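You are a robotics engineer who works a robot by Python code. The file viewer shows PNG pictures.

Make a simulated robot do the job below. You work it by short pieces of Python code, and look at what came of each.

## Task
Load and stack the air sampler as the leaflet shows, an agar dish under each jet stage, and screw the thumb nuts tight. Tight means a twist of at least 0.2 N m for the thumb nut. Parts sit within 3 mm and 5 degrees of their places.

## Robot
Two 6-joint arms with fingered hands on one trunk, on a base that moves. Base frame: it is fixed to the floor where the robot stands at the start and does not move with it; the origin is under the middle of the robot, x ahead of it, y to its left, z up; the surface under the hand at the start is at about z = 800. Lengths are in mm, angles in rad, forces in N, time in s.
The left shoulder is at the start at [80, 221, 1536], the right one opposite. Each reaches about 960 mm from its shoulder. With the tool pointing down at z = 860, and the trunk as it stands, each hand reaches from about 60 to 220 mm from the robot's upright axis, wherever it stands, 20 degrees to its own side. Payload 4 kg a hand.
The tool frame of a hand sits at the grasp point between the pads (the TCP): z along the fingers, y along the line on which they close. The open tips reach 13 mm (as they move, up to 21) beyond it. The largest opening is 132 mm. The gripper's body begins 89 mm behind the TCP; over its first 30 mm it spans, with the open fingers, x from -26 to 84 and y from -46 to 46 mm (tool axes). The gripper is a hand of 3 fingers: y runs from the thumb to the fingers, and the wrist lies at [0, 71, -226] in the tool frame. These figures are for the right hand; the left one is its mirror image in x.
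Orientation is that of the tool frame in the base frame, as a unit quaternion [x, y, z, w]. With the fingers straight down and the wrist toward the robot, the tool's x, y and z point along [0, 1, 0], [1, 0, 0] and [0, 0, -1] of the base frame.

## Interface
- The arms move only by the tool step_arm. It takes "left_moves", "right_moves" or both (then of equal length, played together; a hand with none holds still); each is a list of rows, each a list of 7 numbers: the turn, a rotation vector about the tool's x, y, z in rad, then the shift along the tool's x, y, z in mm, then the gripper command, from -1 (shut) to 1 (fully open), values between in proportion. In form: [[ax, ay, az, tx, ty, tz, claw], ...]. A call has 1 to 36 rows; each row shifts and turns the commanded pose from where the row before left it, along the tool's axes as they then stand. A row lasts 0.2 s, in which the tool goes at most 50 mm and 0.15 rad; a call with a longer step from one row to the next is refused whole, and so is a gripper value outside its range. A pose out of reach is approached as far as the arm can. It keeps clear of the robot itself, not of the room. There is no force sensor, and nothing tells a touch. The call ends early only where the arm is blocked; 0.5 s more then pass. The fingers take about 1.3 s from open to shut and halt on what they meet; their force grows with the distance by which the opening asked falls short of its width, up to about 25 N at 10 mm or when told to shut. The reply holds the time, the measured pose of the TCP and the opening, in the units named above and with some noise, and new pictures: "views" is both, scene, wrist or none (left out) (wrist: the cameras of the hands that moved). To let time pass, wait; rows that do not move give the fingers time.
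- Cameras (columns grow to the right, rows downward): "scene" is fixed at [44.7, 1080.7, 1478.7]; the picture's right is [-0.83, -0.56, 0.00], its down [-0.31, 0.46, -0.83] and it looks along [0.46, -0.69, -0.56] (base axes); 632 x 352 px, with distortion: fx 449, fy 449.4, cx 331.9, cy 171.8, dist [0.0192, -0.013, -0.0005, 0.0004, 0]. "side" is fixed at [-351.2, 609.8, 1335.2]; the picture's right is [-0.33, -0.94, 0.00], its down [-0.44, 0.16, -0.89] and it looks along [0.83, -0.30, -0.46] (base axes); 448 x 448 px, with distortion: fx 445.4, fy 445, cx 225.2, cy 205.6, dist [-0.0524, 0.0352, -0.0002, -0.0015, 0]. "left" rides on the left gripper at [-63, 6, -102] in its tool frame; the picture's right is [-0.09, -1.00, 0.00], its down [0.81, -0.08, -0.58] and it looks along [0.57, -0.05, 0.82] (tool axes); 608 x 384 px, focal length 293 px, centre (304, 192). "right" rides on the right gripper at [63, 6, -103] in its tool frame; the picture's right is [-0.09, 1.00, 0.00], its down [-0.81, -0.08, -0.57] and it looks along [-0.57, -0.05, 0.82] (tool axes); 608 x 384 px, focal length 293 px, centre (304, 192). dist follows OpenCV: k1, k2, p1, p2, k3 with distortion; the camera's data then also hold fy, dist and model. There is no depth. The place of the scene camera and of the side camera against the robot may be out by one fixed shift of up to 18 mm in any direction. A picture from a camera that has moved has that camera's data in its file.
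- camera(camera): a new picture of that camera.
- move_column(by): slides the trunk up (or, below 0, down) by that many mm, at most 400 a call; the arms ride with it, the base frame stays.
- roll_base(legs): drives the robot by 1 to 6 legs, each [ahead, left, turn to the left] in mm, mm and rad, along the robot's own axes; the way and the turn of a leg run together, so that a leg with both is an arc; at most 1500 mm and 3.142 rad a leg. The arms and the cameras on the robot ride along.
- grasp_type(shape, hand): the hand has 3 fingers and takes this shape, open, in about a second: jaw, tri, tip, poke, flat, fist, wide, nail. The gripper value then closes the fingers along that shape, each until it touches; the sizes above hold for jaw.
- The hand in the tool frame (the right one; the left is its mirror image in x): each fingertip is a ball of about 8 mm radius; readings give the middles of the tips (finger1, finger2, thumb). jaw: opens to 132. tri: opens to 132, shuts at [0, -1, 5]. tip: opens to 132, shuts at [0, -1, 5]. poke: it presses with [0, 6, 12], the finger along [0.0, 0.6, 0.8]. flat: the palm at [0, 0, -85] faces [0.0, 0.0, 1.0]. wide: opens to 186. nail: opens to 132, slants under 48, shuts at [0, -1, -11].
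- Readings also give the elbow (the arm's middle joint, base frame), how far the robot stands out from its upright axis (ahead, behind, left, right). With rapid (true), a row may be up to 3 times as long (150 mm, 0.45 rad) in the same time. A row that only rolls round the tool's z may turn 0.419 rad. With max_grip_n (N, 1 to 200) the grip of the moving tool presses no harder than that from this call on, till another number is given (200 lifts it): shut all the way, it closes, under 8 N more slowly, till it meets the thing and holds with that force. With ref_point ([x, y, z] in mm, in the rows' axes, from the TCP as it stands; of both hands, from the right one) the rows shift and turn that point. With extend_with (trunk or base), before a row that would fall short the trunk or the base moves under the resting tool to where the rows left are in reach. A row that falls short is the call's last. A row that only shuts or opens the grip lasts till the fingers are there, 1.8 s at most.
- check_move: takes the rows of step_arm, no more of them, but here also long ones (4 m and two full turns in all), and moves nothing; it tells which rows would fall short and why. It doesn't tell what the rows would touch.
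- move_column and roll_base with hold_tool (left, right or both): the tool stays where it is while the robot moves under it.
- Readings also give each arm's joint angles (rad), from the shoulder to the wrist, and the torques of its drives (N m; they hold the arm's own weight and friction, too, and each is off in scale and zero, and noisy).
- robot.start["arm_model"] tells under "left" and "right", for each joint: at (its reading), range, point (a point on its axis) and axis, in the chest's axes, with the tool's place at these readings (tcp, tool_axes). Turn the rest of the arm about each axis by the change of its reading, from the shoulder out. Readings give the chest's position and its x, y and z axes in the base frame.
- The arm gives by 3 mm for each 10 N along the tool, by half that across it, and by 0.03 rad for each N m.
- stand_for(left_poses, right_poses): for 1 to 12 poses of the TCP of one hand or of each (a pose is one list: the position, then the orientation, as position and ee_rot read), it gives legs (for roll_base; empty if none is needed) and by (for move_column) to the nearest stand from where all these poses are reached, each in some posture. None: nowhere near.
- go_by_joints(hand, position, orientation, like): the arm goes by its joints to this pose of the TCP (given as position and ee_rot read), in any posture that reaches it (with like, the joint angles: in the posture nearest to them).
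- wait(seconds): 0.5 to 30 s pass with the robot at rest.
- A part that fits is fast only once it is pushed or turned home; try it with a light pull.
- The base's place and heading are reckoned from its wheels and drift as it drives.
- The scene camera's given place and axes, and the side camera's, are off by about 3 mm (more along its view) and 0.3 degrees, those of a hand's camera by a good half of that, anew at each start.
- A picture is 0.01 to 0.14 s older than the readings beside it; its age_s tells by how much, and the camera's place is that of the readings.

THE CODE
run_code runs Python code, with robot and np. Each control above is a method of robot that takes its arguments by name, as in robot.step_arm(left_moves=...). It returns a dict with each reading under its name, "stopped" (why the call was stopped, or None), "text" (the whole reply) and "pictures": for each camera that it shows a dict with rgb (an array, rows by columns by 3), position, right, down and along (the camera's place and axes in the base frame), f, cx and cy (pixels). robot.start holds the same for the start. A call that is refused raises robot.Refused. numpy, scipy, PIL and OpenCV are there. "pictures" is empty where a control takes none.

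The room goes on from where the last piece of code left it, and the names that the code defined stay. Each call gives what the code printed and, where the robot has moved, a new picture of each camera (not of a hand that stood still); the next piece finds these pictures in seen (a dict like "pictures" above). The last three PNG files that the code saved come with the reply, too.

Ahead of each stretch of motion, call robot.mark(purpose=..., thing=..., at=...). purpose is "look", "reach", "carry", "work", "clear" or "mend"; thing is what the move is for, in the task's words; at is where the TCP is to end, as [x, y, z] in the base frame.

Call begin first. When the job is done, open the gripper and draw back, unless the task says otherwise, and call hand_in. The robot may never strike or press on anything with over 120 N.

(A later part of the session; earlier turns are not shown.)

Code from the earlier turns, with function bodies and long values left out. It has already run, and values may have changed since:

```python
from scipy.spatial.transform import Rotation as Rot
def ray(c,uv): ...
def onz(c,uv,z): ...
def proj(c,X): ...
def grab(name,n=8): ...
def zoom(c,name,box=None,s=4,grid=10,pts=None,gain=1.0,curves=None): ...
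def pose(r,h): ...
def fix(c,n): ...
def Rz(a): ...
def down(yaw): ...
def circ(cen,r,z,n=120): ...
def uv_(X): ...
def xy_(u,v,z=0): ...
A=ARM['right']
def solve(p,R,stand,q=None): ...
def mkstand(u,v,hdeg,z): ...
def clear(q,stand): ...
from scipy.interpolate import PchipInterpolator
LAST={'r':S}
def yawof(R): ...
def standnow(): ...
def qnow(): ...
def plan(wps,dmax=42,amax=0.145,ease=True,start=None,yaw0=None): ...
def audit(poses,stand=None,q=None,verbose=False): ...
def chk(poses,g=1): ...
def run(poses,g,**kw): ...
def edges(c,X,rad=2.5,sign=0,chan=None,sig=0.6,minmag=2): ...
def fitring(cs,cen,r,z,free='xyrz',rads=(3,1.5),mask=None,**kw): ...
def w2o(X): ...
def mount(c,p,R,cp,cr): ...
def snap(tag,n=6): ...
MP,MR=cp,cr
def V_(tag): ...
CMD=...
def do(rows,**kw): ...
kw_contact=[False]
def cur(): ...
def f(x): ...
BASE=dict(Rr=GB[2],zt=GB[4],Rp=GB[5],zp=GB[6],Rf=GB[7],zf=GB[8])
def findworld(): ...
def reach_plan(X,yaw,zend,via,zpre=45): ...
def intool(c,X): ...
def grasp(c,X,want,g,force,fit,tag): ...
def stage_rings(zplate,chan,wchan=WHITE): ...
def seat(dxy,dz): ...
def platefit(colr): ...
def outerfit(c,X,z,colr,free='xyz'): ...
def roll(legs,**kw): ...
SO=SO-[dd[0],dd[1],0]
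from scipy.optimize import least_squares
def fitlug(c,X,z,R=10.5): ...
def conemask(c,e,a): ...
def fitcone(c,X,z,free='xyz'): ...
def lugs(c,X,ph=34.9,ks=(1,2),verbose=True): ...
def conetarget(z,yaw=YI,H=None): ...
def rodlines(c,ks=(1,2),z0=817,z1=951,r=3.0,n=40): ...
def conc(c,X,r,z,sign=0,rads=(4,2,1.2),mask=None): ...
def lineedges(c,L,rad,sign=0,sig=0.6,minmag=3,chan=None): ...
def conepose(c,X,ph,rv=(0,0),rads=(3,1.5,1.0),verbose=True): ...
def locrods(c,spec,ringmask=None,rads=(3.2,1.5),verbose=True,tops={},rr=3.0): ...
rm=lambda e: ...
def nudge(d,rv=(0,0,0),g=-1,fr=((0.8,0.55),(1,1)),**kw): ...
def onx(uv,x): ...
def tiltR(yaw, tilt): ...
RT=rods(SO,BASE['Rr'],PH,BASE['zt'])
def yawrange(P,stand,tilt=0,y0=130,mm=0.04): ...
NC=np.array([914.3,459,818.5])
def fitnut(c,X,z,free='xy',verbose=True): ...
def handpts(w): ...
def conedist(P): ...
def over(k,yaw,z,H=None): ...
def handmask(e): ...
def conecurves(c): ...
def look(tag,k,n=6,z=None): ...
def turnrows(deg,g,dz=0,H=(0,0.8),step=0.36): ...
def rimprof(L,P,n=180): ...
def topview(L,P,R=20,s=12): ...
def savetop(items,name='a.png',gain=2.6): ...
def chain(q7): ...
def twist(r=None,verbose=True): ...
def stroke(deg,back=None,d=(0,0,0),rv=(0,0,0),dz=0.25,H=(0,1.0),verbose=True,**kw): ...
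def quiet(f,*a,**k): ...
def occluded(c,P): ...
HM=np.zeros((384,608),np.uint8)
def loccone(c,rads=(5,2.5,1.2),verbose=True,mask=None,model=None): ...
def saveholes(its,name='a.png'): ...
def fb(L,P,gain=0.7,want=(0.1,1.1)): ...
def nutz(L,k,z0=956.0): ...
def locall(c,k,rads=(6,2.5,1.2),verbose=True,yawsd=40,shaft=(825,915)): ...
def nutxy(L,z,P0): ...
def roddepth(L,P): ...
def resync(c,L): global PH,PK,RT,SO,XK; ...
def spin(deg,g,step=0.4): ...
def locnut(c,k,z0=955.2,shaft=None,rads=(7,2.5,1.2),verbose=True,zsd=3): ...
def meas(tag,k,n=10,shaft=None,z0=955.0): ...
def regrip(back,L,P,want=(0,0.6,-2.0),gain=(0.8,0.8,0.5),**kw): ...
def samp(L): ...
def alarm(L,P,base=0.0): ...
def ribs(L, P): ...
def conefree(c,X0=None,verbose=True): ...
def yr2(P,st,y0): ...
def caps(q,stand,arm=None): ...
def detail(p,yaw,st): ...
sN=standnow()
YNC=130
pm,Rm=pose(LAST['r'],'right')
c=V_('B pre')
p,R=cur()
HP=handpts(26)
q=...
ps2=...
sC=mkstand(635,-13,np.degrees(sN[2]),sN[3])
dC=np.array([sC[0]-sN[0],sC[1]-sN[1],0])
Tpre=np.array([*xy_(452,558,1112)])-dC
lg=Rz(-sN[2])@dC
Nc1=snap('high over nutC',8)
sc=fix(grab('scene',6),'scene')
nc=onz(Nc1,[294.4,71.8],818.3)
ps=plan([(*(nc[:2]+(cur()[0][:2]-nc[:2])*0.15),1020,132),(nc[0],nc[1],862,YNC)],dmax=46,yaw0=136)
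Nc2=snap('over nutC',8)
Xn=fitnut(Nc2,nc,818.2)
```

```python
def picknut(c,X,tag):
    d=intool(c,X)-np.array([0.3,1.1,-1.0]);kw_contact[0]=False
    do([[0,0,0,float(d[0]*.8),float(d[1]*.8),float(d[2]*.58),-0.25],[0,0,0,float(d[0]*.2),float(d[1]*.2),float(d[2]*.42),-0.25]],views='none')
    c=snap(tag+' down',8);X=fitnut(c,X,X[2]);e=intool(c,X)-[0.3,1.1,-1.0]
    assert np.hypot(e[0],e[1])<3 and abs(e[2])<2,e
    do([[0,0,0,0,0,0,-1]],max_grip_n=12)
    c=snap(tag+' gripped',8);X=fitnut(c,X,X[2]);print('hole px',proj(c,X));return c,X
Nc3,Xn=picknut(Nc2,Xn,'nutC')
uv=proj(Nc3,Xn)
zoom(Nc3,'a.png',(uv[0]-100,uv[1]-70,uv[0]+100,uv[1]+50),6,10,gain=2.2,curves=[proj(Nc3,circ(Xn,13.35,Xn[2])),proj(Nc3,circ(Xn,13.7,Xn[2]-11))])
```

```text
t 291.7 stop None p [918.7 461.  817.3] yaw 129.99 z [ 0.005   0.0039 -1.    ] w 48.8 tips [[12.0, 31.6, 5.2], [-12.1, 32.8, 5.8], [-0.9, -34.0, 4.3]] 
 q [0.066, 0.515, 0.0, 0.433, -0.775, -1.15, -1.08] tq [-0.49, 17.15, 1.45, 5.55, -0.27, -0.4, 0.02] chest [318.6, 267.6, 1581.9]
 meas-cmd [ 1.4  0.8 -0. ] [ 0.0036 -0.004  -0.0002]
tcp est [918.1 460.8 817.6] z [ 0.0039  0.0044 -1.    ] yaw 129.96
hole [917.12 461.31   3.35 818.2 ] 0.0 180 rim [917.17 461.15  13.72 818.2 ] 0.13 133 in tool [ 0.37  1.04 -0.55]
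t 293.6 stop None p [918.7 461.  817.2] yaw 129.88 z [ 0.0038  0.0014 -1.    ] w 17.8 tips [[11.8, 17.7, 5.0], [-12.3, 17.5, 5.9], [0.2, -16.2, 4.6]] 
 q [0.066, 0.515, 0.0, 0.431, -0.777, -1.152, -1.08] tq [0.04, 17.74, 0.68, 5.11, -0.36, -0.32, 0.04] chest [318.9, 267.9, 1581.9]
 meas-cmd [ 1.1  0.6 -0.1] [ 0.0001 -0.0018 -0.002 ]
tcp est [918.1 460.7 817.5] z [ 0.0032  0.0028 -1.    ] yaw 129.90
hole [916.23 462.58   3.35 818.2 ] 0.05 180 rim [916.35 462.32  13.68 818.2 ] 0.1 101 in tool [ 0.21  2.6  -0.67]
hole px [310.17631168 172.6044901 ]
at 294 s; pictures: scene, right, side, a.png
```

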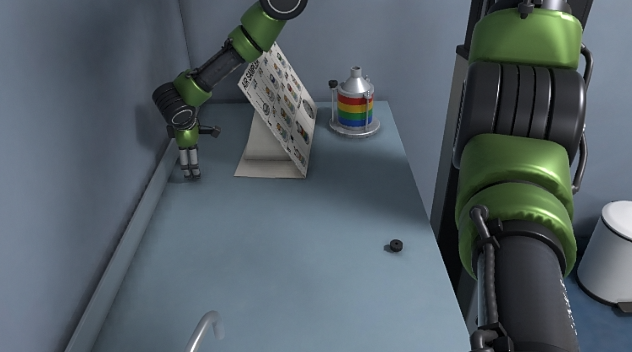

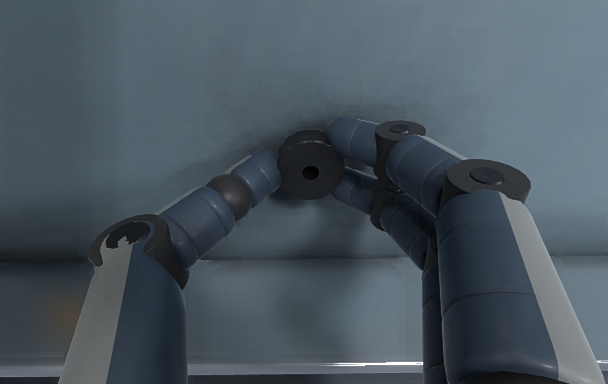

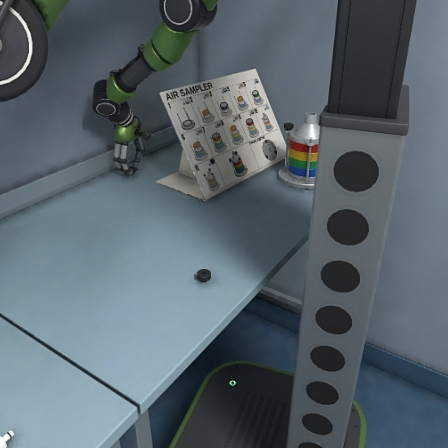

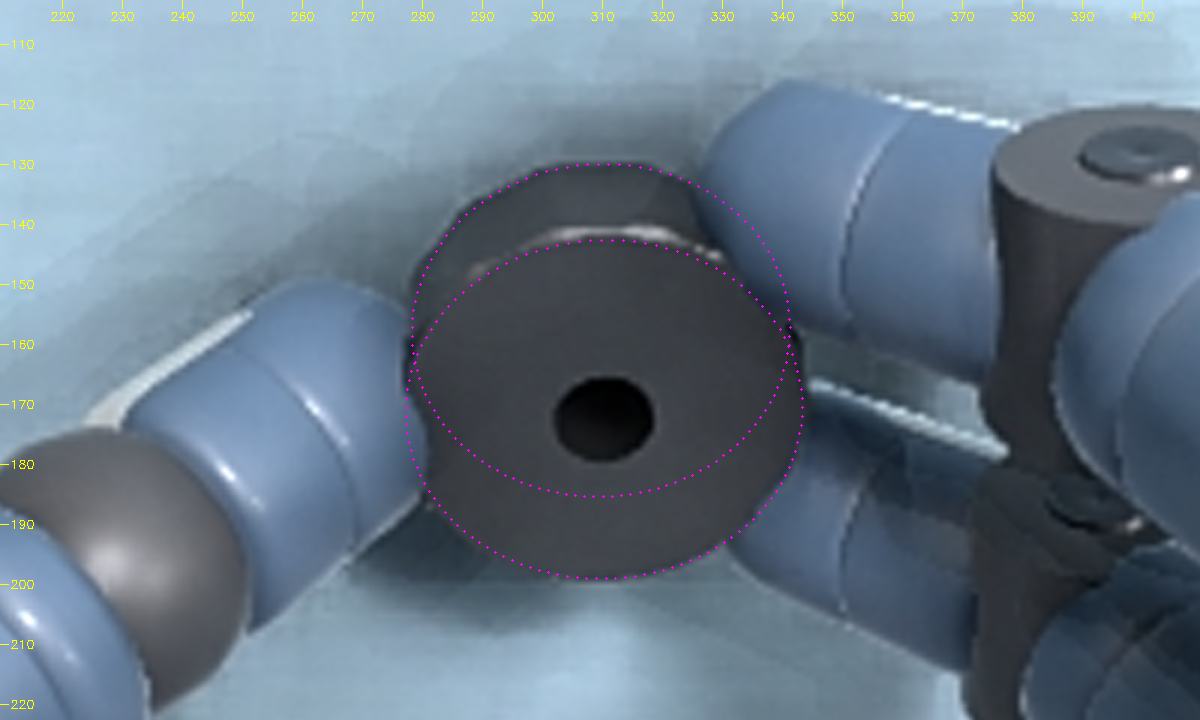

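```python
def sweep(P,st,y0,y1,ystart=130):
    q,e=solve(P,down(ystart),st)
    for y in np.arange(ystart,y0,-10 if y0<ystart else 10): q,e=solve(P,down(y),st,q)
    out=[]
    for y in np.linspace(y0,y1,8):
        q,e=solve(P,down(y),st,q);m=A.margin(q);m[2]-=0.2;out.append((m.min() if e<1e-3 else -1,*clear(q,st),q[2]))
    o=np.array(out);return [round(o[:,0].min(),2),int(o[:,1].min()),int(o[:,2].min()),round(o[:,3].min(),2)]
for u in (740,780,820):
  for v in (-260,-300,-340):
    st=mkstand(u,v,48.6,1581)
    print(u,v,'r2',[sweep([*RT[2][:2],z],st,40,-60) for z in (953,985)],'r2b',sweep([*RT[2][:2],953],st,-114,-185),'r1',[sweep([*RT[1][:2],z],st,-82,-178) for z in (953,985)],'r0',sweep([*RT[0][:2],953],st,140,100))
```

```text
740 -260 r2 [[np.float64(-0.11), 164, 24, np.float64(0.94)], [np.float64(-0.22), 180, 24, np.float64(1.07)]] r2b [np.float64(0.36), 172, 57, np.float64(1.26)] r1 [[np.float64(0.07), 176, 151, np.float64(1.51)], [np.float64(-0.0), 192, 151, np.float64(1.61)]] r0 [np.float64(0.57), 95, 131, np.float64(1.28)]
740 -300 r2 [[np.float64(-0.05), 164, 24, np.float64(0.79)], [np.float64(-0.17), 180, 24, np.float64(0.95)]] r2b [np.float64(0.27), 172, 57, np.float64(1.19)] r1 [[np.float64(0.13), 176, 151, np.float64(1.44)], [np.float64(0.05), 192, 151, np.float64(1.54)]] r0 [np.float64(0.61), 95, 131, np.float64(1.14)]
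740 -340 r2 [[np.float64(0.05), 164, 24, np.float64(0.56)], [np.float64(-0.1), 180, 24, np.float64(0.77)]] r2b [np.float64(0.18), 172, 57, np.float64(1.11)] r1 [[np.float64(0.09), 176, 151, np.float64(1.35)], [np.float64(0.08), 192, 151, np.float64(1.45)]] r0 [np.float64(0.63), 95, 131, np.float64(0.96)]
780 -260 r2 [[np.float64(0.0), 164, 24, np.float64(0.66)], [np.float64(-0.13), 180, 24, np.float64(0.85)]] r2b [np.float64(0.38), 172, 57, np.float64(1.09)] r1 [[np.float64(0.07), 176, 151, np.float64(1.39)], [np.float64(-0.01), 192, 151, np.float64(1.49)]] r0 [np.float64(0.51), 95, 131, np.float64(1.17)]
780 -300 r2 [[np.float64(0.13), 164, 24, np.float64(0.37)], [np.float64(-0.06), 180, 24, np.float64(0.68)]] r2b [np.float64(0.34), 172, 57, np.float64(1.01)] r1 [[np.float64(0.13), 176, 151, np.float64(1.31)], [np.float64(0.05), 192, 151, np.float64(1.42)]] r0 [np.float64(0.59), 95, 131, np.float64(1.01)]
780 -340 r2 [[np.float64(-1.0), 165, 28, np.float64(-0.16)], [np.float64(0.07), 180, 24, np.float64(0.31)]] r2b [np.float64(0.25), 172, 57, np.float64(0.9)] r1 [[np.float64(0.18), 176, 151, np.float64(1.22)], [np.float64(0.11), 192, 151, np.float64(1.33)]] r0 [np.float64(0.57), 95, 131, np.float64(0.81)]
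820 -260 r2 [[np.float64(-1.0), 164, 31, np.float64(-0.15)], [np.float64(0.04), 180, 24, np.float64(0.46)]] r2b [np.float64(0.38), 172, 57, np.float64(0.86)] r1 [[np.float64(0.08), 176, 151, np.float64(1.25)], [np.float64(-0.01), 192, 151, np.float64(1.35)]] r0 [np.float64(0.46), 95, 131, np.float64(1.03)]
820 -300 r2 [[np.float64(-1.0), 165, 38, np.float64(0.15)], [np.float64(-1.0), 180, 25, np.float64(-0.15)]] r2b [np.float64(0.4), 172, 57, np.float64(0.76)] r1 [[np.float64(0.14), 176, 151, np.float64(1.16)], [np.float64(0.06), 192, 151, np.float64(1.28)]] r0 [np.float64(0.55), 95, 131, np.float64(0.85)]
820 -340 r2 [[np.float64(-1.0), 182, 49, np.float64(0.14)], [np.float64(-1.0), 180, 42, np.float64(0.18)]] r2b [np.float64(-0.91), 172, 57, np.float64(-0.67)] r1 [[np.float64(0.2), 176, 151, np.float64(1.06)], [np.float64(0.12), 192, 151, np.float64(1.18)]] r0 [np.float64(0.33), 95, 131, np.float64(0.57)]
at 294 s; pictures: none, as the robot has not moved
```

```python
def plan5(wps,start,dmax=44,amax=0.143):
    W=np.array([start]+list(wps),float)
    cost=lambda D:np.maximum(np.linalg.norm(D[:,:3],axis=1)/dmax,np.linalg.norm(np.radians(D[:,3:5]),axis=1)/amax)
    s=np.r_[0,np.cumsum(cost(np.diff(W,axis=0))+1e-6)]
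    f=PchipInterpolator(s,W);ss=np.linspace(0,s[-1],800);Q=f(ss);Lc=np.r_[0,np.cumsum(cost(np.diff(Q,axis=0)))]
    n=int(np.ceil(Lc[-1]+1));w=np.ones(n);w[0]=w[-1]=0.5
    Pp=f(np.interp(np.cumsum(w)/w.sum()*Lc[-1],Lc,ss));Pp[-1]=W[-1]
    return [(x[:3],tiltR(x[3],x[4])) for x in Pp]
HN=intool(Nc3,Xn)+[0.25,0,-0.4];print(HN)
sC=standnow();s2=mkstand(770,-290,np.degrees(sC[2]),sC[3]);d2=np.array([s2[0]-sC[0],s2[1]-sC[1],0])
p,R=cur();Tup=np.array([*xy_(462,556,1112)])
psU=plan([(p[0],p[1],p[2]+40,YNC),(*xy_(447,578,1010),132),(*Tup,136)],dmax=44,yaw0=130);audit(psU);chk(psU,-1)
q=qnow()
for p_,R_ in psU: q,e=solve(p_,R_,sC,q)
print([tuple(int(v) for v in clear(q,(sC[0]+d2[0]*a,sC[1]+d2[1]*a,sC[2],sC[3]))) for a in np.linspace(0,1,9)],uv_(Tup+d2))
Y2=-118
T=over(2,Y2,972)
wps=[(*xy_(500,225,1085),85,-14),(*xy_(380,160,1055),10,-27),(*xy_(270,115,1045),-60,-20),(*xy_(165,88,1030),-105,-4),(*xy_(132,93,1000),-116,0),(*T,Y2,0)]
psR=plan5(wps,(*(Tup+d2),136,0));audit(psR,s2,q,verbose=True)
HP=handpts(17);print([int(conedist(HP@R_.T+p_)) for p_,R_ in psR])
```

```text
[ 0.45706895  2.60034939 -1.07222288]
n 8 margin 0.07 leaflet 37 wall 27 ikerr 0.000 q_end [ 0.    0.21  1.81 -0.76 -1.94 -1.84]
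every row is in reach
[(100, 60), (78, 95), (55, 130), (39, 165), (48, 200), (75, 235), (108, 270), (143, 305), (178, 340)] [ 598.  276. 1112.]
[ 590.  272. 1110.] 132 [ 0.03  0.21  1.81 -0.75 -1.97 -1.8 ] 0.0 177 343
[ 575.  264. 1105.] 125 [ 0.08  0.19  1.82 -0.71 -2.02 -1.73] 0.0 176 345
[ 559.  256. 1101.] 117 [ 0.14  0.18  1.83 -0.67 -2.07 -1.64] 0.0 178 347
[ 544.  248. 1097.] 109 [ 0.2   0.17  1.84 -0.63 -2.11 -1.56] 0.0 182 351
[ 530.  241. 1093.] 101 [ 0.26  0.15  1.86 -0.58 -2.14 -1.46] 0.0 180 357
[ 515.  233. 1089.] 94 [ 0.31  0.13  1.88 -0.53 -2.17 -1.37] 0.0 175 366
[ 501.  226. 1085.] 86 [ 0.37  0.11  1.89 -0.48 -2.2  -1.26] 0.0 171 375
[ 488.  218. 1082.] 78 [ 0.42  0.08  1.91 -0.43 -2.21 -1.16] 0.0 169 386
[ 475.  211. 1078.] 70 [ 0.47  0.06  1.93 -0.38 -2.22 -1.04] 0.0 168 399
[ 462.  204. 1074.] 62 [ 0.52  0.03  1.95 -0.32 -2.23 -0.93] 0.0 170 407
[ 449.  197. 1071.] 54 [ 0.57  0.01  1.97 -0.26 -2.22 -0.81] 0.0 172 407
[ 437.  190. 1067.] 47 [ 0.62 -0.02  1.98 -0.21 -2.21 -0.68] 0.0 175 398
[ 425.  183. 1064.] 39 [ 0.65 -0.04  2.   -0.16 -2.2  -0.56] 0.0 178 389
[ 412.  177. 1061.] 31 [ 0.69 -0.07  2.01 -0.12 -2.18 -0.43] 0.0 181 381
[ 400.  170. 1058.] 23 [ 0.72 -0.08  2.02 -0.08 -2.16 -0.31] 0.0 185 374
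[ 388.  164. 1056.] 15 [ 0.75 -0.09  2.02 -0.05 -2.15 -0.18] 0.0 189 367
[ 375.  158. 1054.] 7 [ 0.77 -0.09  2.01 -0.02 -2.15 -0.05] 0.0 194 355
[ 363.  152. 1053.] -1 [ 0.8  -0.09  2.    0.02 -2.15  0.08] 0.0 199 339
[ 351.  147. 1052.] -9 [ 0.82 -0.07  1.99  0.05 -2.15  0.21] 0.0 203 324
[ 339.  141. 1051.] -17 [ 0.84 -0.06  1.97  0.08 -2.15  0.34] 0.0 209 310
[ 328.  137. 1050.] -25 [ 0.87 -0.04  1.95  0.12 -2.15  0.47] 0.0 214 296
[ 315.  132. 1049.] -33 [ 0.9  -0.02  1.92  0.16 -2.15  0.6 ] 0.0 219 282
[ 303.  127. 1048.] -41 [ 0.93  0.01  1.89  0.2  -2.14  0.72] 0.0 224 268
[ 290.  122. 1047.] -49 [ 0.97  0.04  1.86  0.25 -2.12  0.84] 0.0 226 254
[ 276.  117. 1046.] -57 [ 1.01  0.07  1.83  0.29 -2.11  0.95] 0.0 224 239
[ 261.  112. 1044.] -65 [ 1.05  0.1   1.79  0.33 -2.08  1.06] 0.0 223 224
[ 244.  106. 1043.] -73 [ 1.11  0.13  1.74  0.38 -2.06  1.16] 0.0 225 207
[ 227.  101. 1041.] -80 [ 1.17  0.17  1.68  0.44 -2.03  1.24] 0.0 229 180
[ 209.   96. 1039.] -87 [ 1.22  0.21  1.62  0.5  -2.    1.33] 0.0 234 153
[ 191.   91. 1036.] -95 [ 1.28  0.25  1.56  0.56 -1.95  1.4 ] 0.0 232 127
[ 172.   89. 1032.] -102 [ 1.33  0.28  1.49  0.62 -1.89  1.47] 0.0 229 103
[ 150.   88. 1023.] -110 [ 1.38  0.32  1.4   0.67 -1.8   1.52] 0.0 220 80
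[131.  94. 993.] -117 [ 1.4   0.36  1.25  0.69 -1.65  1.53] 0.0 198 64
[131.  97. 972.] -118 [ 1.4   0.37  1.18  0.69 -1.59  1.51] 0.0 184 63
n 34 margin -0.22 leaflet 169 wall 63 ikerr 0.000 q_end [ 1.4   0.37  1.18  0.69 -1.59  1.51]
[378, 359, 341, 324, 307, 290, 275, 261, 249, 238, 227, 218, 209, 200, 187, 174, 161, 147, 134, 122, 111, 100, 90, 81, 67, 56, 46, 40, 38, 31, 26, 25, 14, 12]
at 294 s; pictures: scene, side
```

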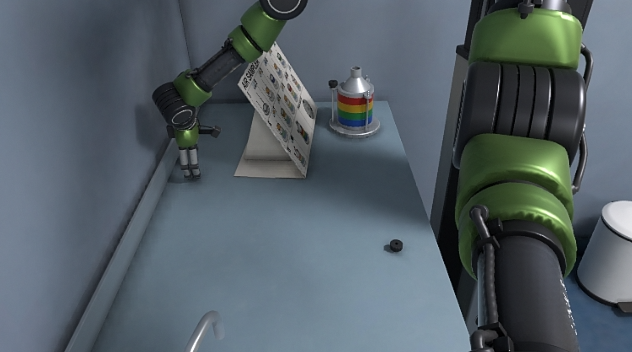

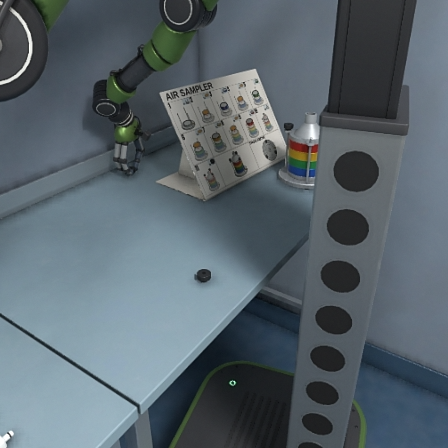

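```python
def handclear(ps,w=17):
    HP=np.r_[handpts(w),np.array([63,6,-103])+26*np.array([[1,0,0],[0,0,1],[0,1,0],[0,-1,0],[.7,0,.7]]),circ([0,2],14,10,12),[[0,2,17]]];out=[]
    for p_,R_ in ps:
        P=HP@R_.T+p_;d=conedist(P)
        dr=[np.hypot(np.maximum(np.hypot(*(P[:,:2]-RT[k][:2]).T)-14,0),np.maximum(P[:,2]-958,0)).min() for k in range(3)]
        out.append((int(d),*[int(x) for x in dr]))
    print(out)
wps=[(*xy_(555,235,1020),105,-10),(*xy_(470,180,965),50,-28),(*xy_(380,120,975),-15,-30),(*xy_(270,55,1005),-70,-16),(*xy_(160,55,1005),-108,-3),(*xy_(133,88,990),-116,0),(*T,Y2,0)]
psR=plan5(wps,(*(Tup+d2),136,0));audit(psR,s2,q,verbose=True);handclear(psR)
```

```text
[ 593.  270. 1098.] 132 [ 0.02  0.19  1.79 -0.74 -1.95 -1.78] 0.0 174 345
[ 583.  260. 1071.] 124 [ 0.07  0.16  1.76 -0.68 -1.96 -1.65] 0.0 169 350
[ 572.  249. 1047.] 117 [ 0.11  0.13  1.74 -0.62 -1.96 -1.52] 0.0 164 354
[ 561.  240. 1028.] 109 [ 0.16  0.1   1.72 -0.56 -1.97 -1.4 ] 0.0 162 360
[ 550.  231. 1015.] 102 [ 0.22  0.07  1.72 -0.5  -1.97 -1.3 ] 0.0 163 369
[ 538.  223. 1003.] 94 [ 0.28  0.04  1.73 -0.43 -1.96 -1.2 ] 0.0 158 380
[526. 216. 993.] 87 [ 0.34  0.01  1.74 -0.36 -1.95 -1.1 ] 0.0 150 394
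[515. 208. 983.] 79 [ 0.4  -0.03  1.75 -0.3  -1.92 -1.  ] 0.0 143 409
[503. 201. 975.] 72 [ 0.46 -0.07  1.76 -0.24 -1.89 -0.91] 0.0 139 414
[491. 193. 970.] 64 [ 0.51 -0.11  1.78 -0.19 -1.85 -0.81] 0.0 137 420
[479. 186. 966.] 56 [ 0.55 -0.14  1.8  -0.15 -1.83 -0.71] 0.0 138 426
[467. 178. 965.] 48 [ 0.58 -0.16  1.82 -0.12 -1.83 -0.59] 0.0 142 423
[456. 171. 965.] 40 [ 0.61 -0.18  1.84 -0.09 -1.83 -0.48] 0.0 147 418
[445. 163. 966.] 32 [ 0.63 -0.2   1.85 -0.07 -1.84 -0.35] 0.0 153 414
[435. 156. 967.] 24 [ 0.66 -0.21  1.87 -0.05 -1.84 -0.23] 0.0 159 410
[424. 149. 968.] 16 [ 0.68 -0.23  1.88 -0.02 -1.84 -0.11] 0.0 165 407
[413. 142. 970.] 8 [ 0.69 -0.23  1.89  0.   -1.84  0.02] 0.0 172 394
[402. 135. 972.] 0 [ 0.72 -0.24  1.9   0.02 -1.84  0.14] 0.0 180 379
[390. 127. 973.] -8 [ 0.74 -0.24  1.91  0.04 -1.84  0.26] 0.0 188 365
[378. 118. 975.] -16 [ 0.77 -0.23  1.91  0.06 -1.84  0.38] 0.0 198 349
[364. 109. 979.] -24 [ 0.81 -0.22  1.91  0.08 -1.85  0.49] 0.0 208 333
[349. 100. 984.] -32 [ 0.86 -0.2   1.91  0.11 -1.89  0.58] 0.0 220 316
[333.  90. 990.] -40 [ 0.92 -0.16  1.9   0.15 -1.93  0.68] 0.0 232 299
[317.  81. 996.] -48 [ 0.98 -0.13  1.88  0.2  -1.97  0.76] 0.0 241 282
[ 301.   71. 1000.] -56 [ 1.05 -0.09  1.86  0.25 -2.01  0.85] 0.0 245 265
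[ 285.   62. 1004.] -63 [ 1.12 -0.05  1.83  0.31 -2.03  0.94] 0.0 250 248
[ 268.   54. 1005.] -71 [ 1.18 -0.01  1.79  0.36 -2.03  1.02] 0.0 255 227
[ 248.   47. 1005.] -79 [ 1.25  0.04  1.74  0.42 -2.02  1.11] 0.0 261 198
[ 224.   41. 1005.] -86 [ 1.32  0.09  1.67  0.47 -1.99  1.18] 0.0 266 167
[ 199.   40. 1005.] -94 [ 1.37  0.16  1.59  0.53 -1.96  1.26] 0.0 263 135
[ 176.   45. 1005.] -101 [ 1.41  0.22  1.51  0.59 -1.9   1.35] 0.0 255 108
[ 158.   57. 1005.] -109 [ 1.43  0.27  1.43  0.65 -1.82  1.45] 0.0 240 88
[133.  87. 991.] -116 [ 1.41  0.35  1.26  0.69 -1.67  1.51] 0.0 203 65
[131.  97. 972.] -118 [ 1.4   0.37  1.18  0.69 -1.59  1.51] 0.0 184 63
n 34 margin -0.02 leaflet 138 wall 63 ikerr 0.000 q_end [ 1.4   0.37  1.18  0.69 -1.59  1.51]
[(374, 391, 362, 466), (349, 369, 336, 441), (326, 347, 311, 417), (304, 327, 288, 397), (284, 309, 269, 378), (265, 295, 249, 360), (249, 283, 231, 344), (235, 274, 216, 331), (224, 268, 203, 320), (215, 264, 193, 311), (210, 262, 186, 305), (207, 256, 182, 300), (203, 242, 179, 298), (190, 229, 177, 292), (177, 216, 162, 278), (164, 204, 147, 263), (151, 193, 133, 248), (139, 184, 118, 233), (127, 177, 104, 218), (116, 171, 90, 203), (106, 166, 76, 189), (97, 157, 65, 176), (90, 148, 56, 164), (82, 142, 48, 153), (77, 140, 43, 139), (72, 141, 43, 123), (70, 142, 45, 110), (69, 144, 47, 96), (66, 144, 49, 81), (57, 132, 55, 67), (41, 120, 64, 55), (29, 107, 72, 41), (14, 81, 85, 15), (12, 66, 83, 0)]
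at 294 s; pictures: none, as the robot has not moved
```

```python
T=over(2,Y2,980)
robot.mark(purpose='carry',thing='thumb nut',at=[float(T[0]),float(T[1]),957.0])
run(psU,-1,views='none')
c=snap('nutC lifted',4);Xq=fitnut(c,c['tp']+c['tR']@HN,c['tp'][2]-HN[2])
assert c['tp'][2]>1108
lg=Rz(-sC[2])@d2;print(lg)
roll([[float(lg[0]),float(lg[1]),0.0]])
c=snap('at N2',6);CMD['p']=c['tp'].copy();print(uv_([*standnow()[:2],0]),standnow())
p,R=cur()
wps=[(*xy_(555,235,1018),105,-11),(*xy_(470,180,965),50,-28),(*xy_(380,120,973),-15,-31),(*xy_(270,55,1000),-70,-25),(*xy_(165,55,1003),-106,-6),(*xy_(135,86,994),-116,0),(*T,Y2,0)]
psR=plan5(wps,(*p,yawof(R),0));audit(psR);handclear(psR[-14:]);chk(psR,-1)
```

```text
t 295.8 stop None p [ 879.4  457.6 1112.9] yaw 135.69 z [ 0.0055  0.0023 -1.    ] w 17.9 tips [[11.8, 17.7, 5.0], [-12.3, 17.5, 5.9], [0.4, -17.2, 3.7]] 
 q [0.009, 0.204, 0.0, 1.822, -0.759, -1.934, -1.843] tq [-0.74, 14.45, 1.18, 6.24, -0.56, 0.02, -0.05] chest [318.3, 267.5, 1581.9]
 meas-cmd [ 0.4 -0.5  0.9] [ 0.0023 -0.0055 -0.0054]
tcp est [ 879.4  458.3 1112.5] z [ 0.0051  0.0027 -1.    ] yaw 135.75
hole [ 877.48  459.77    3.34 1113.53] 0.05 180 rim [ 877.55  459.61   13.53 1113.53] 0.13 139 in tool [ 0.27  2.46 -1.08]
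[-242.30387383  195.49602831    0.        ]
t 298.4 stop None p [ 566.6  407.5 1112.8] yaw 135.80 z [ 1.8e-03  8.0e-04 -1.0e+00] w 17.9 tips [[11.8, 17.7, 5.0], [-12.3, 17.5, 5.9], [0.4, -17.2, 3.7]] 
 q [0.009, 0.208, 0.0, 1.819, -0.757, -1.939, -1.845] tq [0.14, 15.18, 0.78, 6.37, -0.34, 0.26, 0.08] chest [5.4, 215.3, 1580.7]
base [6.8, 213.9, 0.848] None
 meas-cmd [-0.8 -5.2  0.6]
tcp est [ 566.4  406.9 1113.5] z [ 1.4e-03  5.0e-04 -1.0e+00] yaw 135.84
[ 774. -295.    0.] (5.4, 215.3, np.float64(0.8504987835419608), 1580.7)
n 34 margin 0.05 leaflet 138 wall 63 ikerr 0.000 q_end [ 1.39  0.38  1.18  0.69 -1.6   1.52]
[(104, 166, 75, 188), (95, 156, 62, 175), (87, 147, 54, 163), (79, 142, 44, 151), (73, 140, 40, 134), (70, 140, 41, 120), (69, 142, 42, 106), (65, 144, 42, 91), (61, 137, 44, 76), (51, 125, 50, 63), (35, 114, 59, 51), (24, 103, 68, 38), (16, 85, 83, 20), (12, 69, 86, 5)]
every row is in reach
at 298 s; pictures: scene, right, left, side
```

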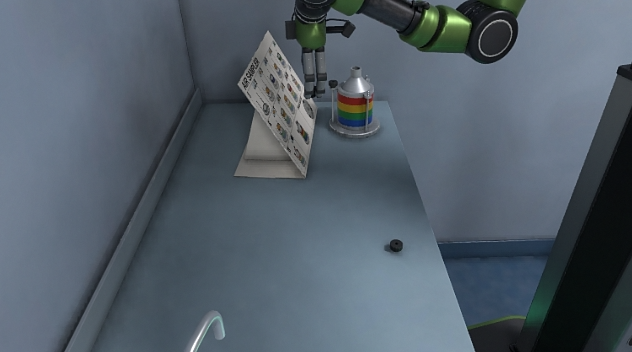

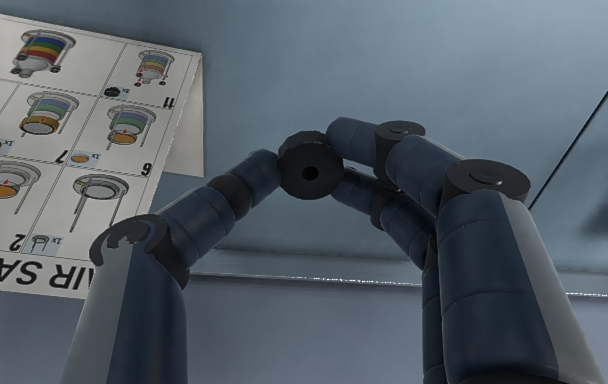

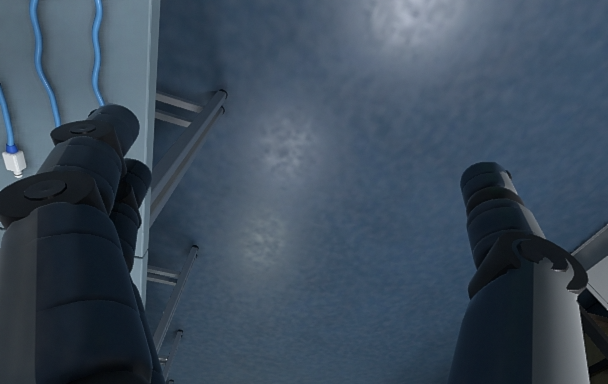

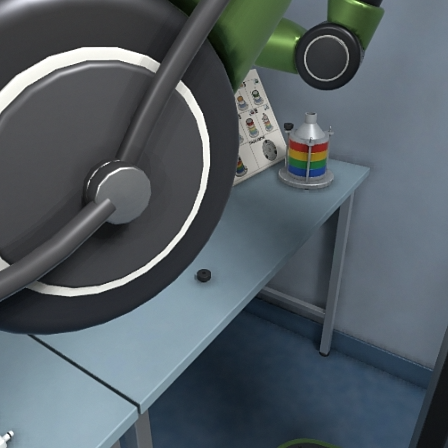

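```python
f=uv_(onz(c,[203.3,176.3],802));print('foot corner',f,'(was 451,484)',uv_(onz(c,[201.5,53],803)))
assert np.hypot(f[0]-451,f[1]-484)<12
run(psR,-1)
Nc4=snap('nutC over rod',10)
zoom(Nc4,'a.png',None,2,20,gain=1.5,curves=conecurves(Nc4)+[proj(Nc4,l) for l in rodlines(Nc4,(2,))])
```

```text
foot corner [453. 484. 802.] (was 451,484) [472. 293. 803.]
t 306.0 stop None p [701.7 -79.4 980.3] yaw -118.35 z [-0.0024 -0.0014 -1.    ] w 18.1 tips [[12.1, 17.2, 4.8], [-11.5, 16.7, 5.2], [0.4, -17.2, 3.7]] 
 q [1.4, 0.384, 0.0, 1.171, 0.696, -1.597, 1.52] tq [-0.86, 16.48, 0.94, 7.12, 0.61, -0.07, -0.01] chest [7.7, 214.0, 1581.0]
 meas-cmd [ 2.2 -0.8  0.3] [-0.0015  0.0024 -0.0061]
tcp est [699.9 -80.7 979.6] z [-0.0023 -0.002  -1.    ] yaw -118.34
at 306 s; pictures: scene, right, side, a.png
```

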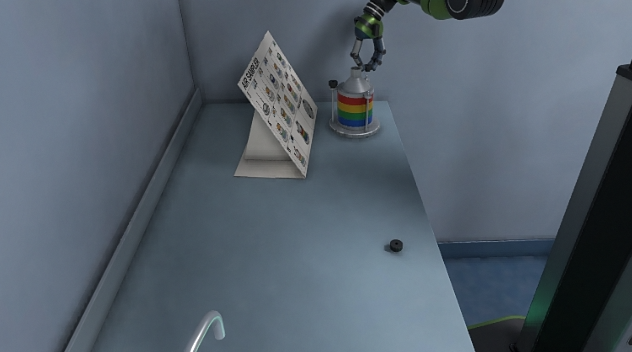

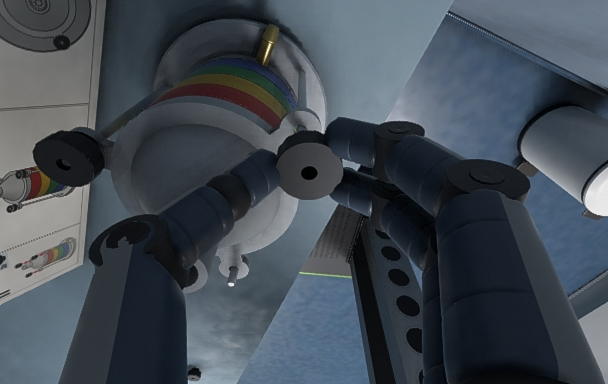

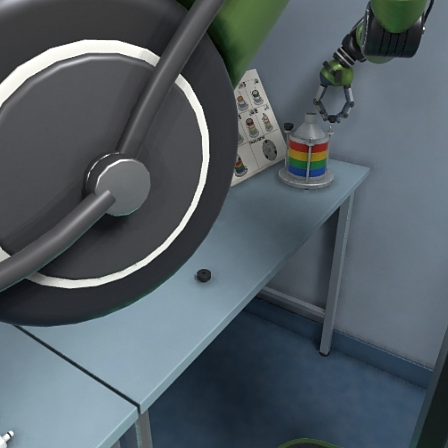

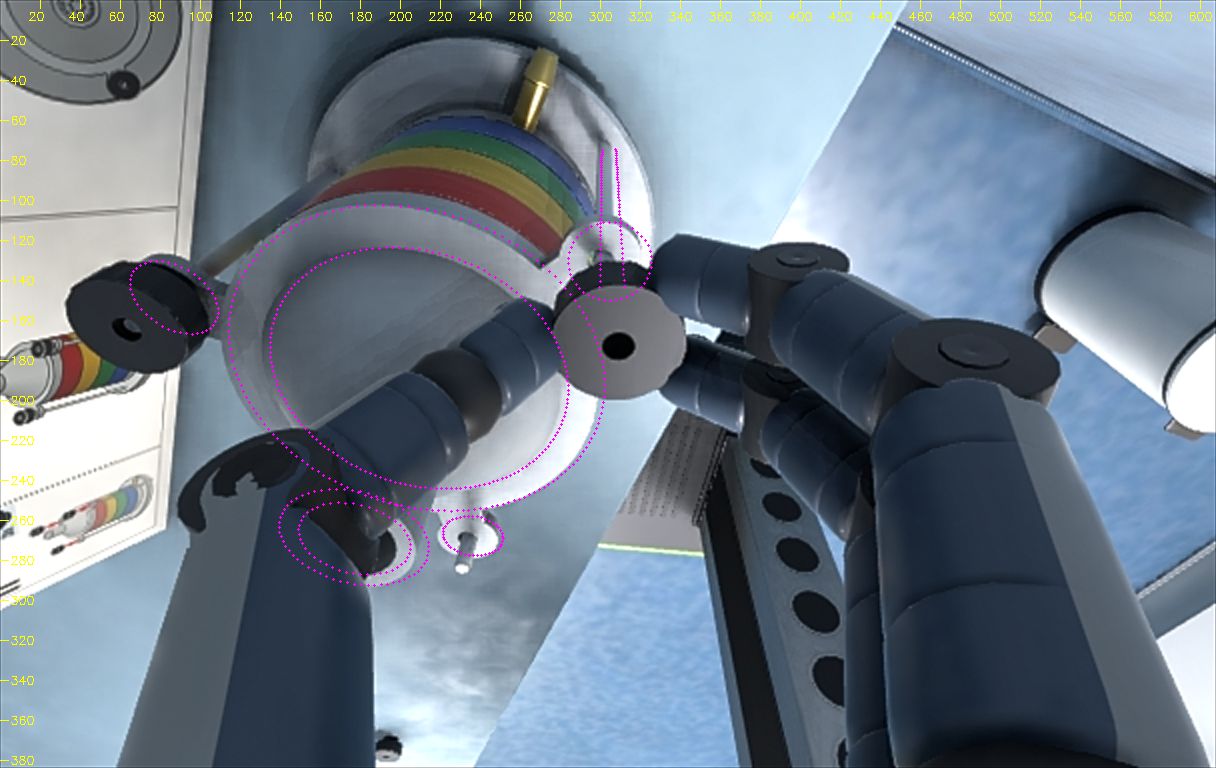

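```python
zoom(Nc4,'a.png',(265,55,345,150),11,10,gain=1.1,curves=[proj(Nc4,l) for l in rodlines(Nc4,(2,))])
zoom(Nc4,'b.png',(210,250,260,295),18,5,gain=1.0)
zoom(Nc4,'c.png',(25,120,115,195),11,10,gain=2.2)
```

```text
at 306 s; pictures: a.png, b.png, c.png
```

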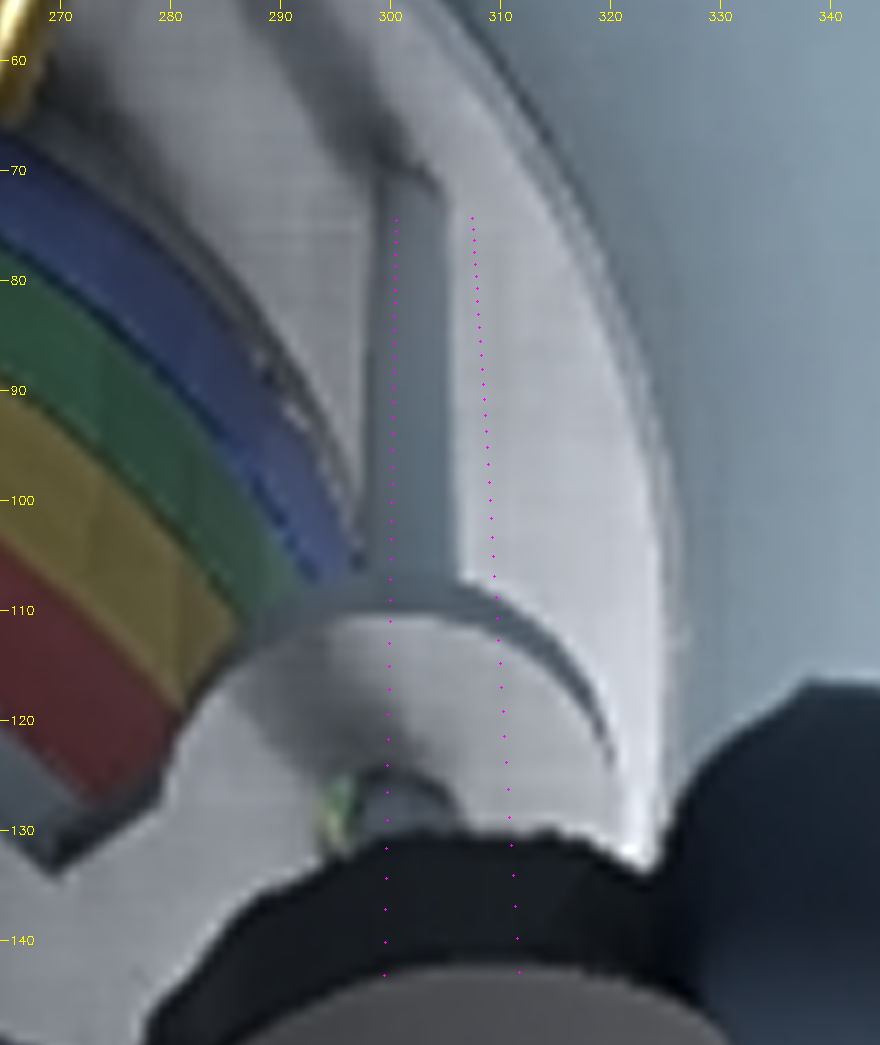

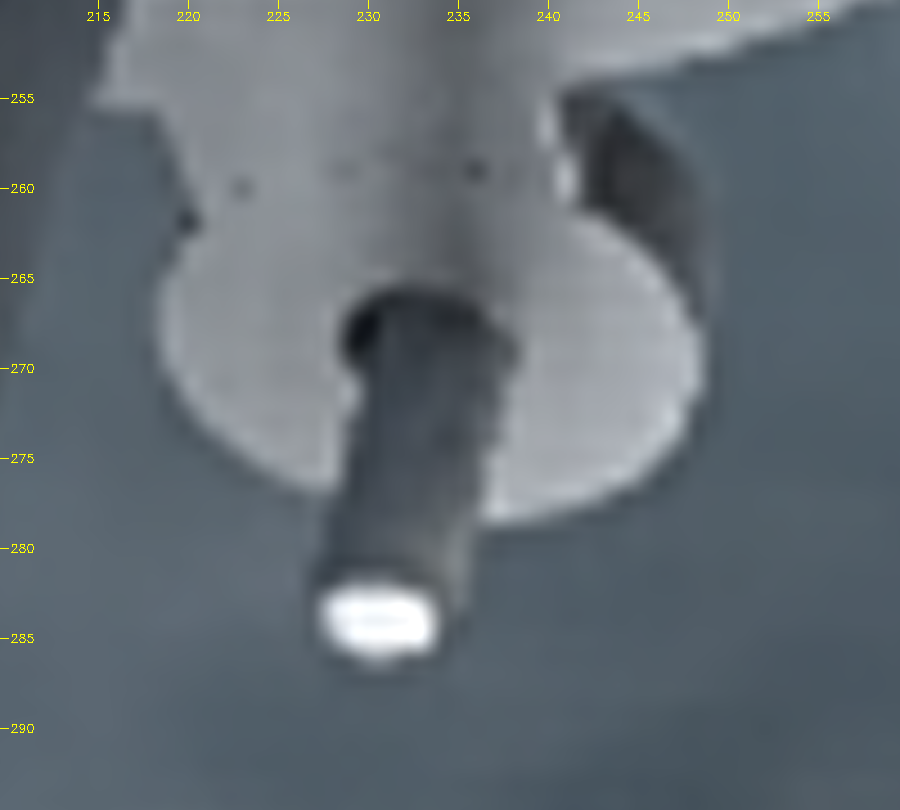

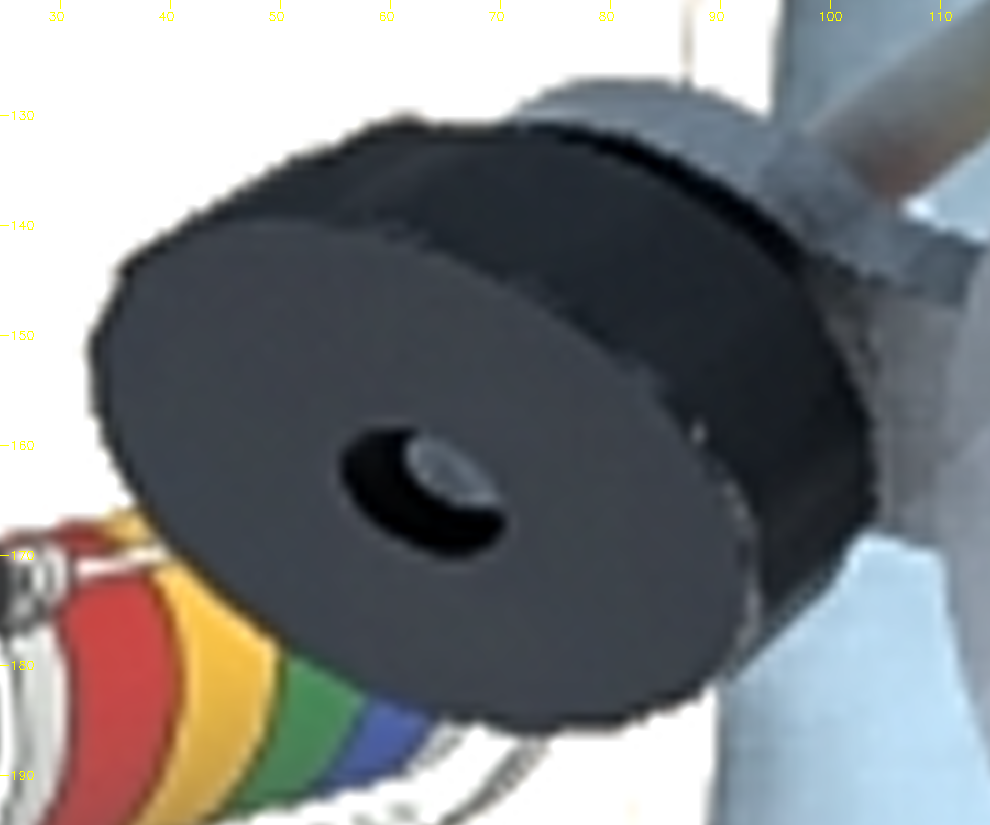

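```python
def locpts(c,pts,spec,ring=True,rads=(None,3,1.5),verbose=True):
    p0,R0_=c['tp'],c['tR'];x=np.zeros(6)
    mk=lambda x:mount(c,p0+x[:3],Rot.from_rotvec(x[3:]*1e-3).as_matrix()@R0_,MP,MR)
    for rad in rads:
        cc=mk(x);E=[];er=np.zeros((0,2))
        if rad:
            for k,sd,z0,z1 in spec:
                Ln=rodlines(cc,(k,),z0,z1,n=max(4,int((z1-z0)/2)))[sd];e,ok,_,_=lineedges(cc,Ln,rad,minmag=6);E.append((k,sd,e[ok]))
            if ring:
                P=circ(SO,BASE['Rf'],BASE['zf'],240);e,ok=edges(cc,P,min(rad,1.5),sign=0,minmag=5)
                v=cc['position'][:2]-SO[:2];ok&=((P[:,:2]-SO[:2])@v/np.linalg.norm(v)>15)
                ii=np.clip(np.nan_to_num(e).round().astype(int),0,[607,383]);ok&=HM[ii[:,1],ii[:,0]]==0;er=e[ok]
        def f(x):
            cc=mk(x);r=list(x[:3]/[4,4,1.0])+list(x[3:]/[1.5,1.5,15]);out=[]
            for k,sd,e in E:
                if len(e):
                    d=ray(cc,e)[:,:2];d/=np.linalg.norm(d,axis=1)[:,None];v=RT[k][:2]-cc['position'][:2]
                    out+=list(v[0]*d[:,1]-v[1]*d[:,0]-3*(1 if sd==0 else -1))
            if len(er): out+=list(0.4*(np.hypot(*(onz(cc,er,BASE['zf'])[:,:2]-SO[:2]).T)-BASE['Rf']))
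            f.pr=[proj(cc,X)-uv for X,uv in pts]
            for d in f.pr: r+=list(d/0.25)
            out=np.array(out);f.out=out
            return np.r_[r,np.sign(out)*np.sqrt(np.log1p((out/0.2)**2))*0.6]
        s=least_squares(f,x);x=s.x;f(x)
    cc=mk(x)
    if verbose: print('corr',x.round(2),'n',[len(e[2]) for e in E],len(er),'med %.3f'%np.median(np.abs(f.out)),'pts',np.round(f.pr,2).tolist(),'tcp',cc['tp'].round(2))
    return cc
Lc=locpts(Nc4,[(RT[1],(230.6,284.0)),(np.r_[RT[0][:2],954.1],(63.0,164.4))],[(2,0,822,890),(2,1,822,890)])
Xn=fitnut(Lc,Lc['tp']+Lc['tR']@HN,Lc['tp'][2]-HN[2]);print('nut-rod',(Xn-RT[2]).round(2),proj(Lc,Xn))
x,e,E=fitring([Lc],RT[2],11,938,'xy',sign=0,rads=(3,1.5),mask=lambda c,e,a:(e[:,1]<128)&(e[:,0]>285));print('lug-rod',(x[:2]-RT[2][:2]).round(2),e)
conefree(Lc)
zoom(Lc,'a.png',(265,55,345,150),11,10,gain=1.1,curves=[proj(Lc,l) for l in rodlines(Lc,(2,))]+[proj(Lc,circ(RT[2],3,938,40)),proj(Lc,circ(SO,BASE['Rf'],BASE['zf'],240))])
```

```text
corr [-2.05 -0.97 -0.25  0.15  1.02 -2.24] n [34, 34] 73 med 0.088 pts [[0.07, -0.55], [-0.39, 0.12]] tcp [697.83 -81.68 979.35]
hole [697.23 -83.68   3.26 980.42] 0.0 180 rim [697.25 -83.67  13.57 980.42] 0.07 157 in tool [ 0.42  2.05 -1.07]
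nut-rod [-1.47 -2.53 29.23] [308.78801194 172.7726585 ]
lug-rod [0.11 0.52] 0.15
Traceback (most recent call last):
  File "code155", line 32, in <module>
    conefree(Lc)
    ~~~~~~~~^^^^
  File "code140", line 11, in conefree
    E.append(ray(c,e[ok]))
             ~~~^^^^^^^^^
  File "code2", line 10, in ray
    n=cv2.undistortPoints(np.array(uv,float).reshape(-1,1,2),K,d).reshape(-1,2)
      ~~~~~~~~~~~~~~~~~~~^^^^^^^^^^^^^^^^^^^^^^^^^^^^^^^^^^^^^^^^
cv2.error: OpenCV(4.12.0) /io/opencv/modules/calib3d/src/undistort.dispatch.cpp:347: error: (-215:Assertion failed) CV_IS_MAT(_src) && CV_IS_MAT(_dst) && (_src->rows == 1 || _src->cols == 1) && (_dst->rows == 1 || _dst->cols == 1) && _src->cols + _src->rows - 1 == _dst->rows + _dst->cols - 1 && (CV_MAT_TYPE(_src->type) == CV_32FC2 || CV_MAT_TYPE(_src->type) == CV_64FC2) && (CV_MAT_TYPE(_dst->type) == CV_32FC2 || CV_MAT_TYPE(_dst->type) == CV_64FC2) in function 'cvUndistortPointsInternal'
at 306 s; pictures: none, as the robot has not moved
```

```python
_ray=ray
def ray(c,uv):
    if np.ndim(uv)==2 and len(uv)==0: return np.zeros((0,3))
    return _ray(c,uv)
dn=RT[2]-Xn
resync(Nc4,Lc)
kw_contact[0]=True
nudge([dn[0],dn[1],-10.5],rv=(0.001,-0.001,0))
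def spot(c,uv,r=5,bright=True):
    u,v=int(round(uv[0])),int(round(uv[1]));g=np.asarray(c['rgb'],float).mean(2)[v-r:v+r+1,u-r:u+r+1]
    g=g if bright else -g;w=np.clip(g-(g.max()+np.median(g))/2,0,None);yy,xx=np.mgrid[-r:r+1,-r:r+1]
    return np.array([u+(w*xx).sum()/w.sum(),v+(w*yy).sum()/w.sum()])
def nutcentre(c,k,z):
    x,e,E=fitring([c],RT[k],13.4,z,'xy',sign=0,rads=(4,2,1.2),mask=lambda c,e,a:((onz(c,e,z)-RT[k])[:,:2]@(RT[k]-c['position'])[:2]>-3*np.hypot(*(RT[k]-c['position'])[:2])))
    return proj(c,x[[0,1,3]])
def loc2(tag):
    c=snap(tag,10);s=spot(c,proj(c,RT[1]));n0=nutcentre(c,0,954.1);print(s.round(1),n0.round(1))
    L=locpts(c,[(RT[1],s),(np.r_[RT[0][:2],954.1],n0)],[(2,0,822,890),(2,1,822,890)]);L['c']=c
    X=fitnut(L,L['tp']+L['tR']@HN,L['tp'][2]-HN[2]);print('nut-rod',(X-RT[2]).round(2),proj(L,X).round(1),'meas-cmd z %.1f'%(L['tp'][2]-CMD['p'][2]));return L,X
Lc,Xn=loc2('nutC at tip')
zoom(Lc,'a.png',(20,50,350,300),3.6,20,gain=1.3,curves=[proj(Lc,l) for l in rodlines(Lc,(2,))]+[proj(Lc,circ(np.r_[RT[0][:2]],13.4,954.1))],pts=proj(Lc,RT))
```

```text
SO [698.86 -11.38   0.  ] PH 31.58 RT [[757.5, 24.7, 951.2], [638.3, 21.4, 951.2], [700.8, -80.2, 951.2]]
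t 307.5 stop None p [703.1 -76.  966.9] yaw -118.35 z [-0.0024 -0.0014 -1.    ] w 18.1 tips [[12.1, 17.2, 4.8], [-11.5, 16.7, 5.2], [0.4, -17.2, 3.7]] 
 q [1.395, 0.386, 0.0, 1.134, 0.696, -1.566, 1.501] tq [-1.01, 17.15, 1.01, 6.46, 0.58, 0.03, 0.09] chest [8.1, 213.8, 1581.0]
 meas-cmd [ 1.6  0.3 -2.7] [-0.0021  0.0028 -0.0046]
tcp est [701.1 -77.  967.4] z [-0.0023 -0.002  -1.    ] yaw -118.30
[231.5 297.9] [ 52.3 175.2]
corr [-0.15 -0.85  0.63 -0.65  0.28 -0.14] n [34, 34] 71 med 0.041 pts [[0.02, -0.71], [-0.43, 0.26]] tcp [700.96 -77.89 968.02]
hole [700.37 -79.9    3.26 969.09] 0.0 180 rim [700.39 -79.89  13.57 969.09] 0.07 158 in tool [ 0.43  2.05 -1.06]
nut-rod [-0.38  0.27 17.9 ] [308.8 172.8] meas-cmd z -1.6
at 307 s; pictures: scene, right, side, a.png
```

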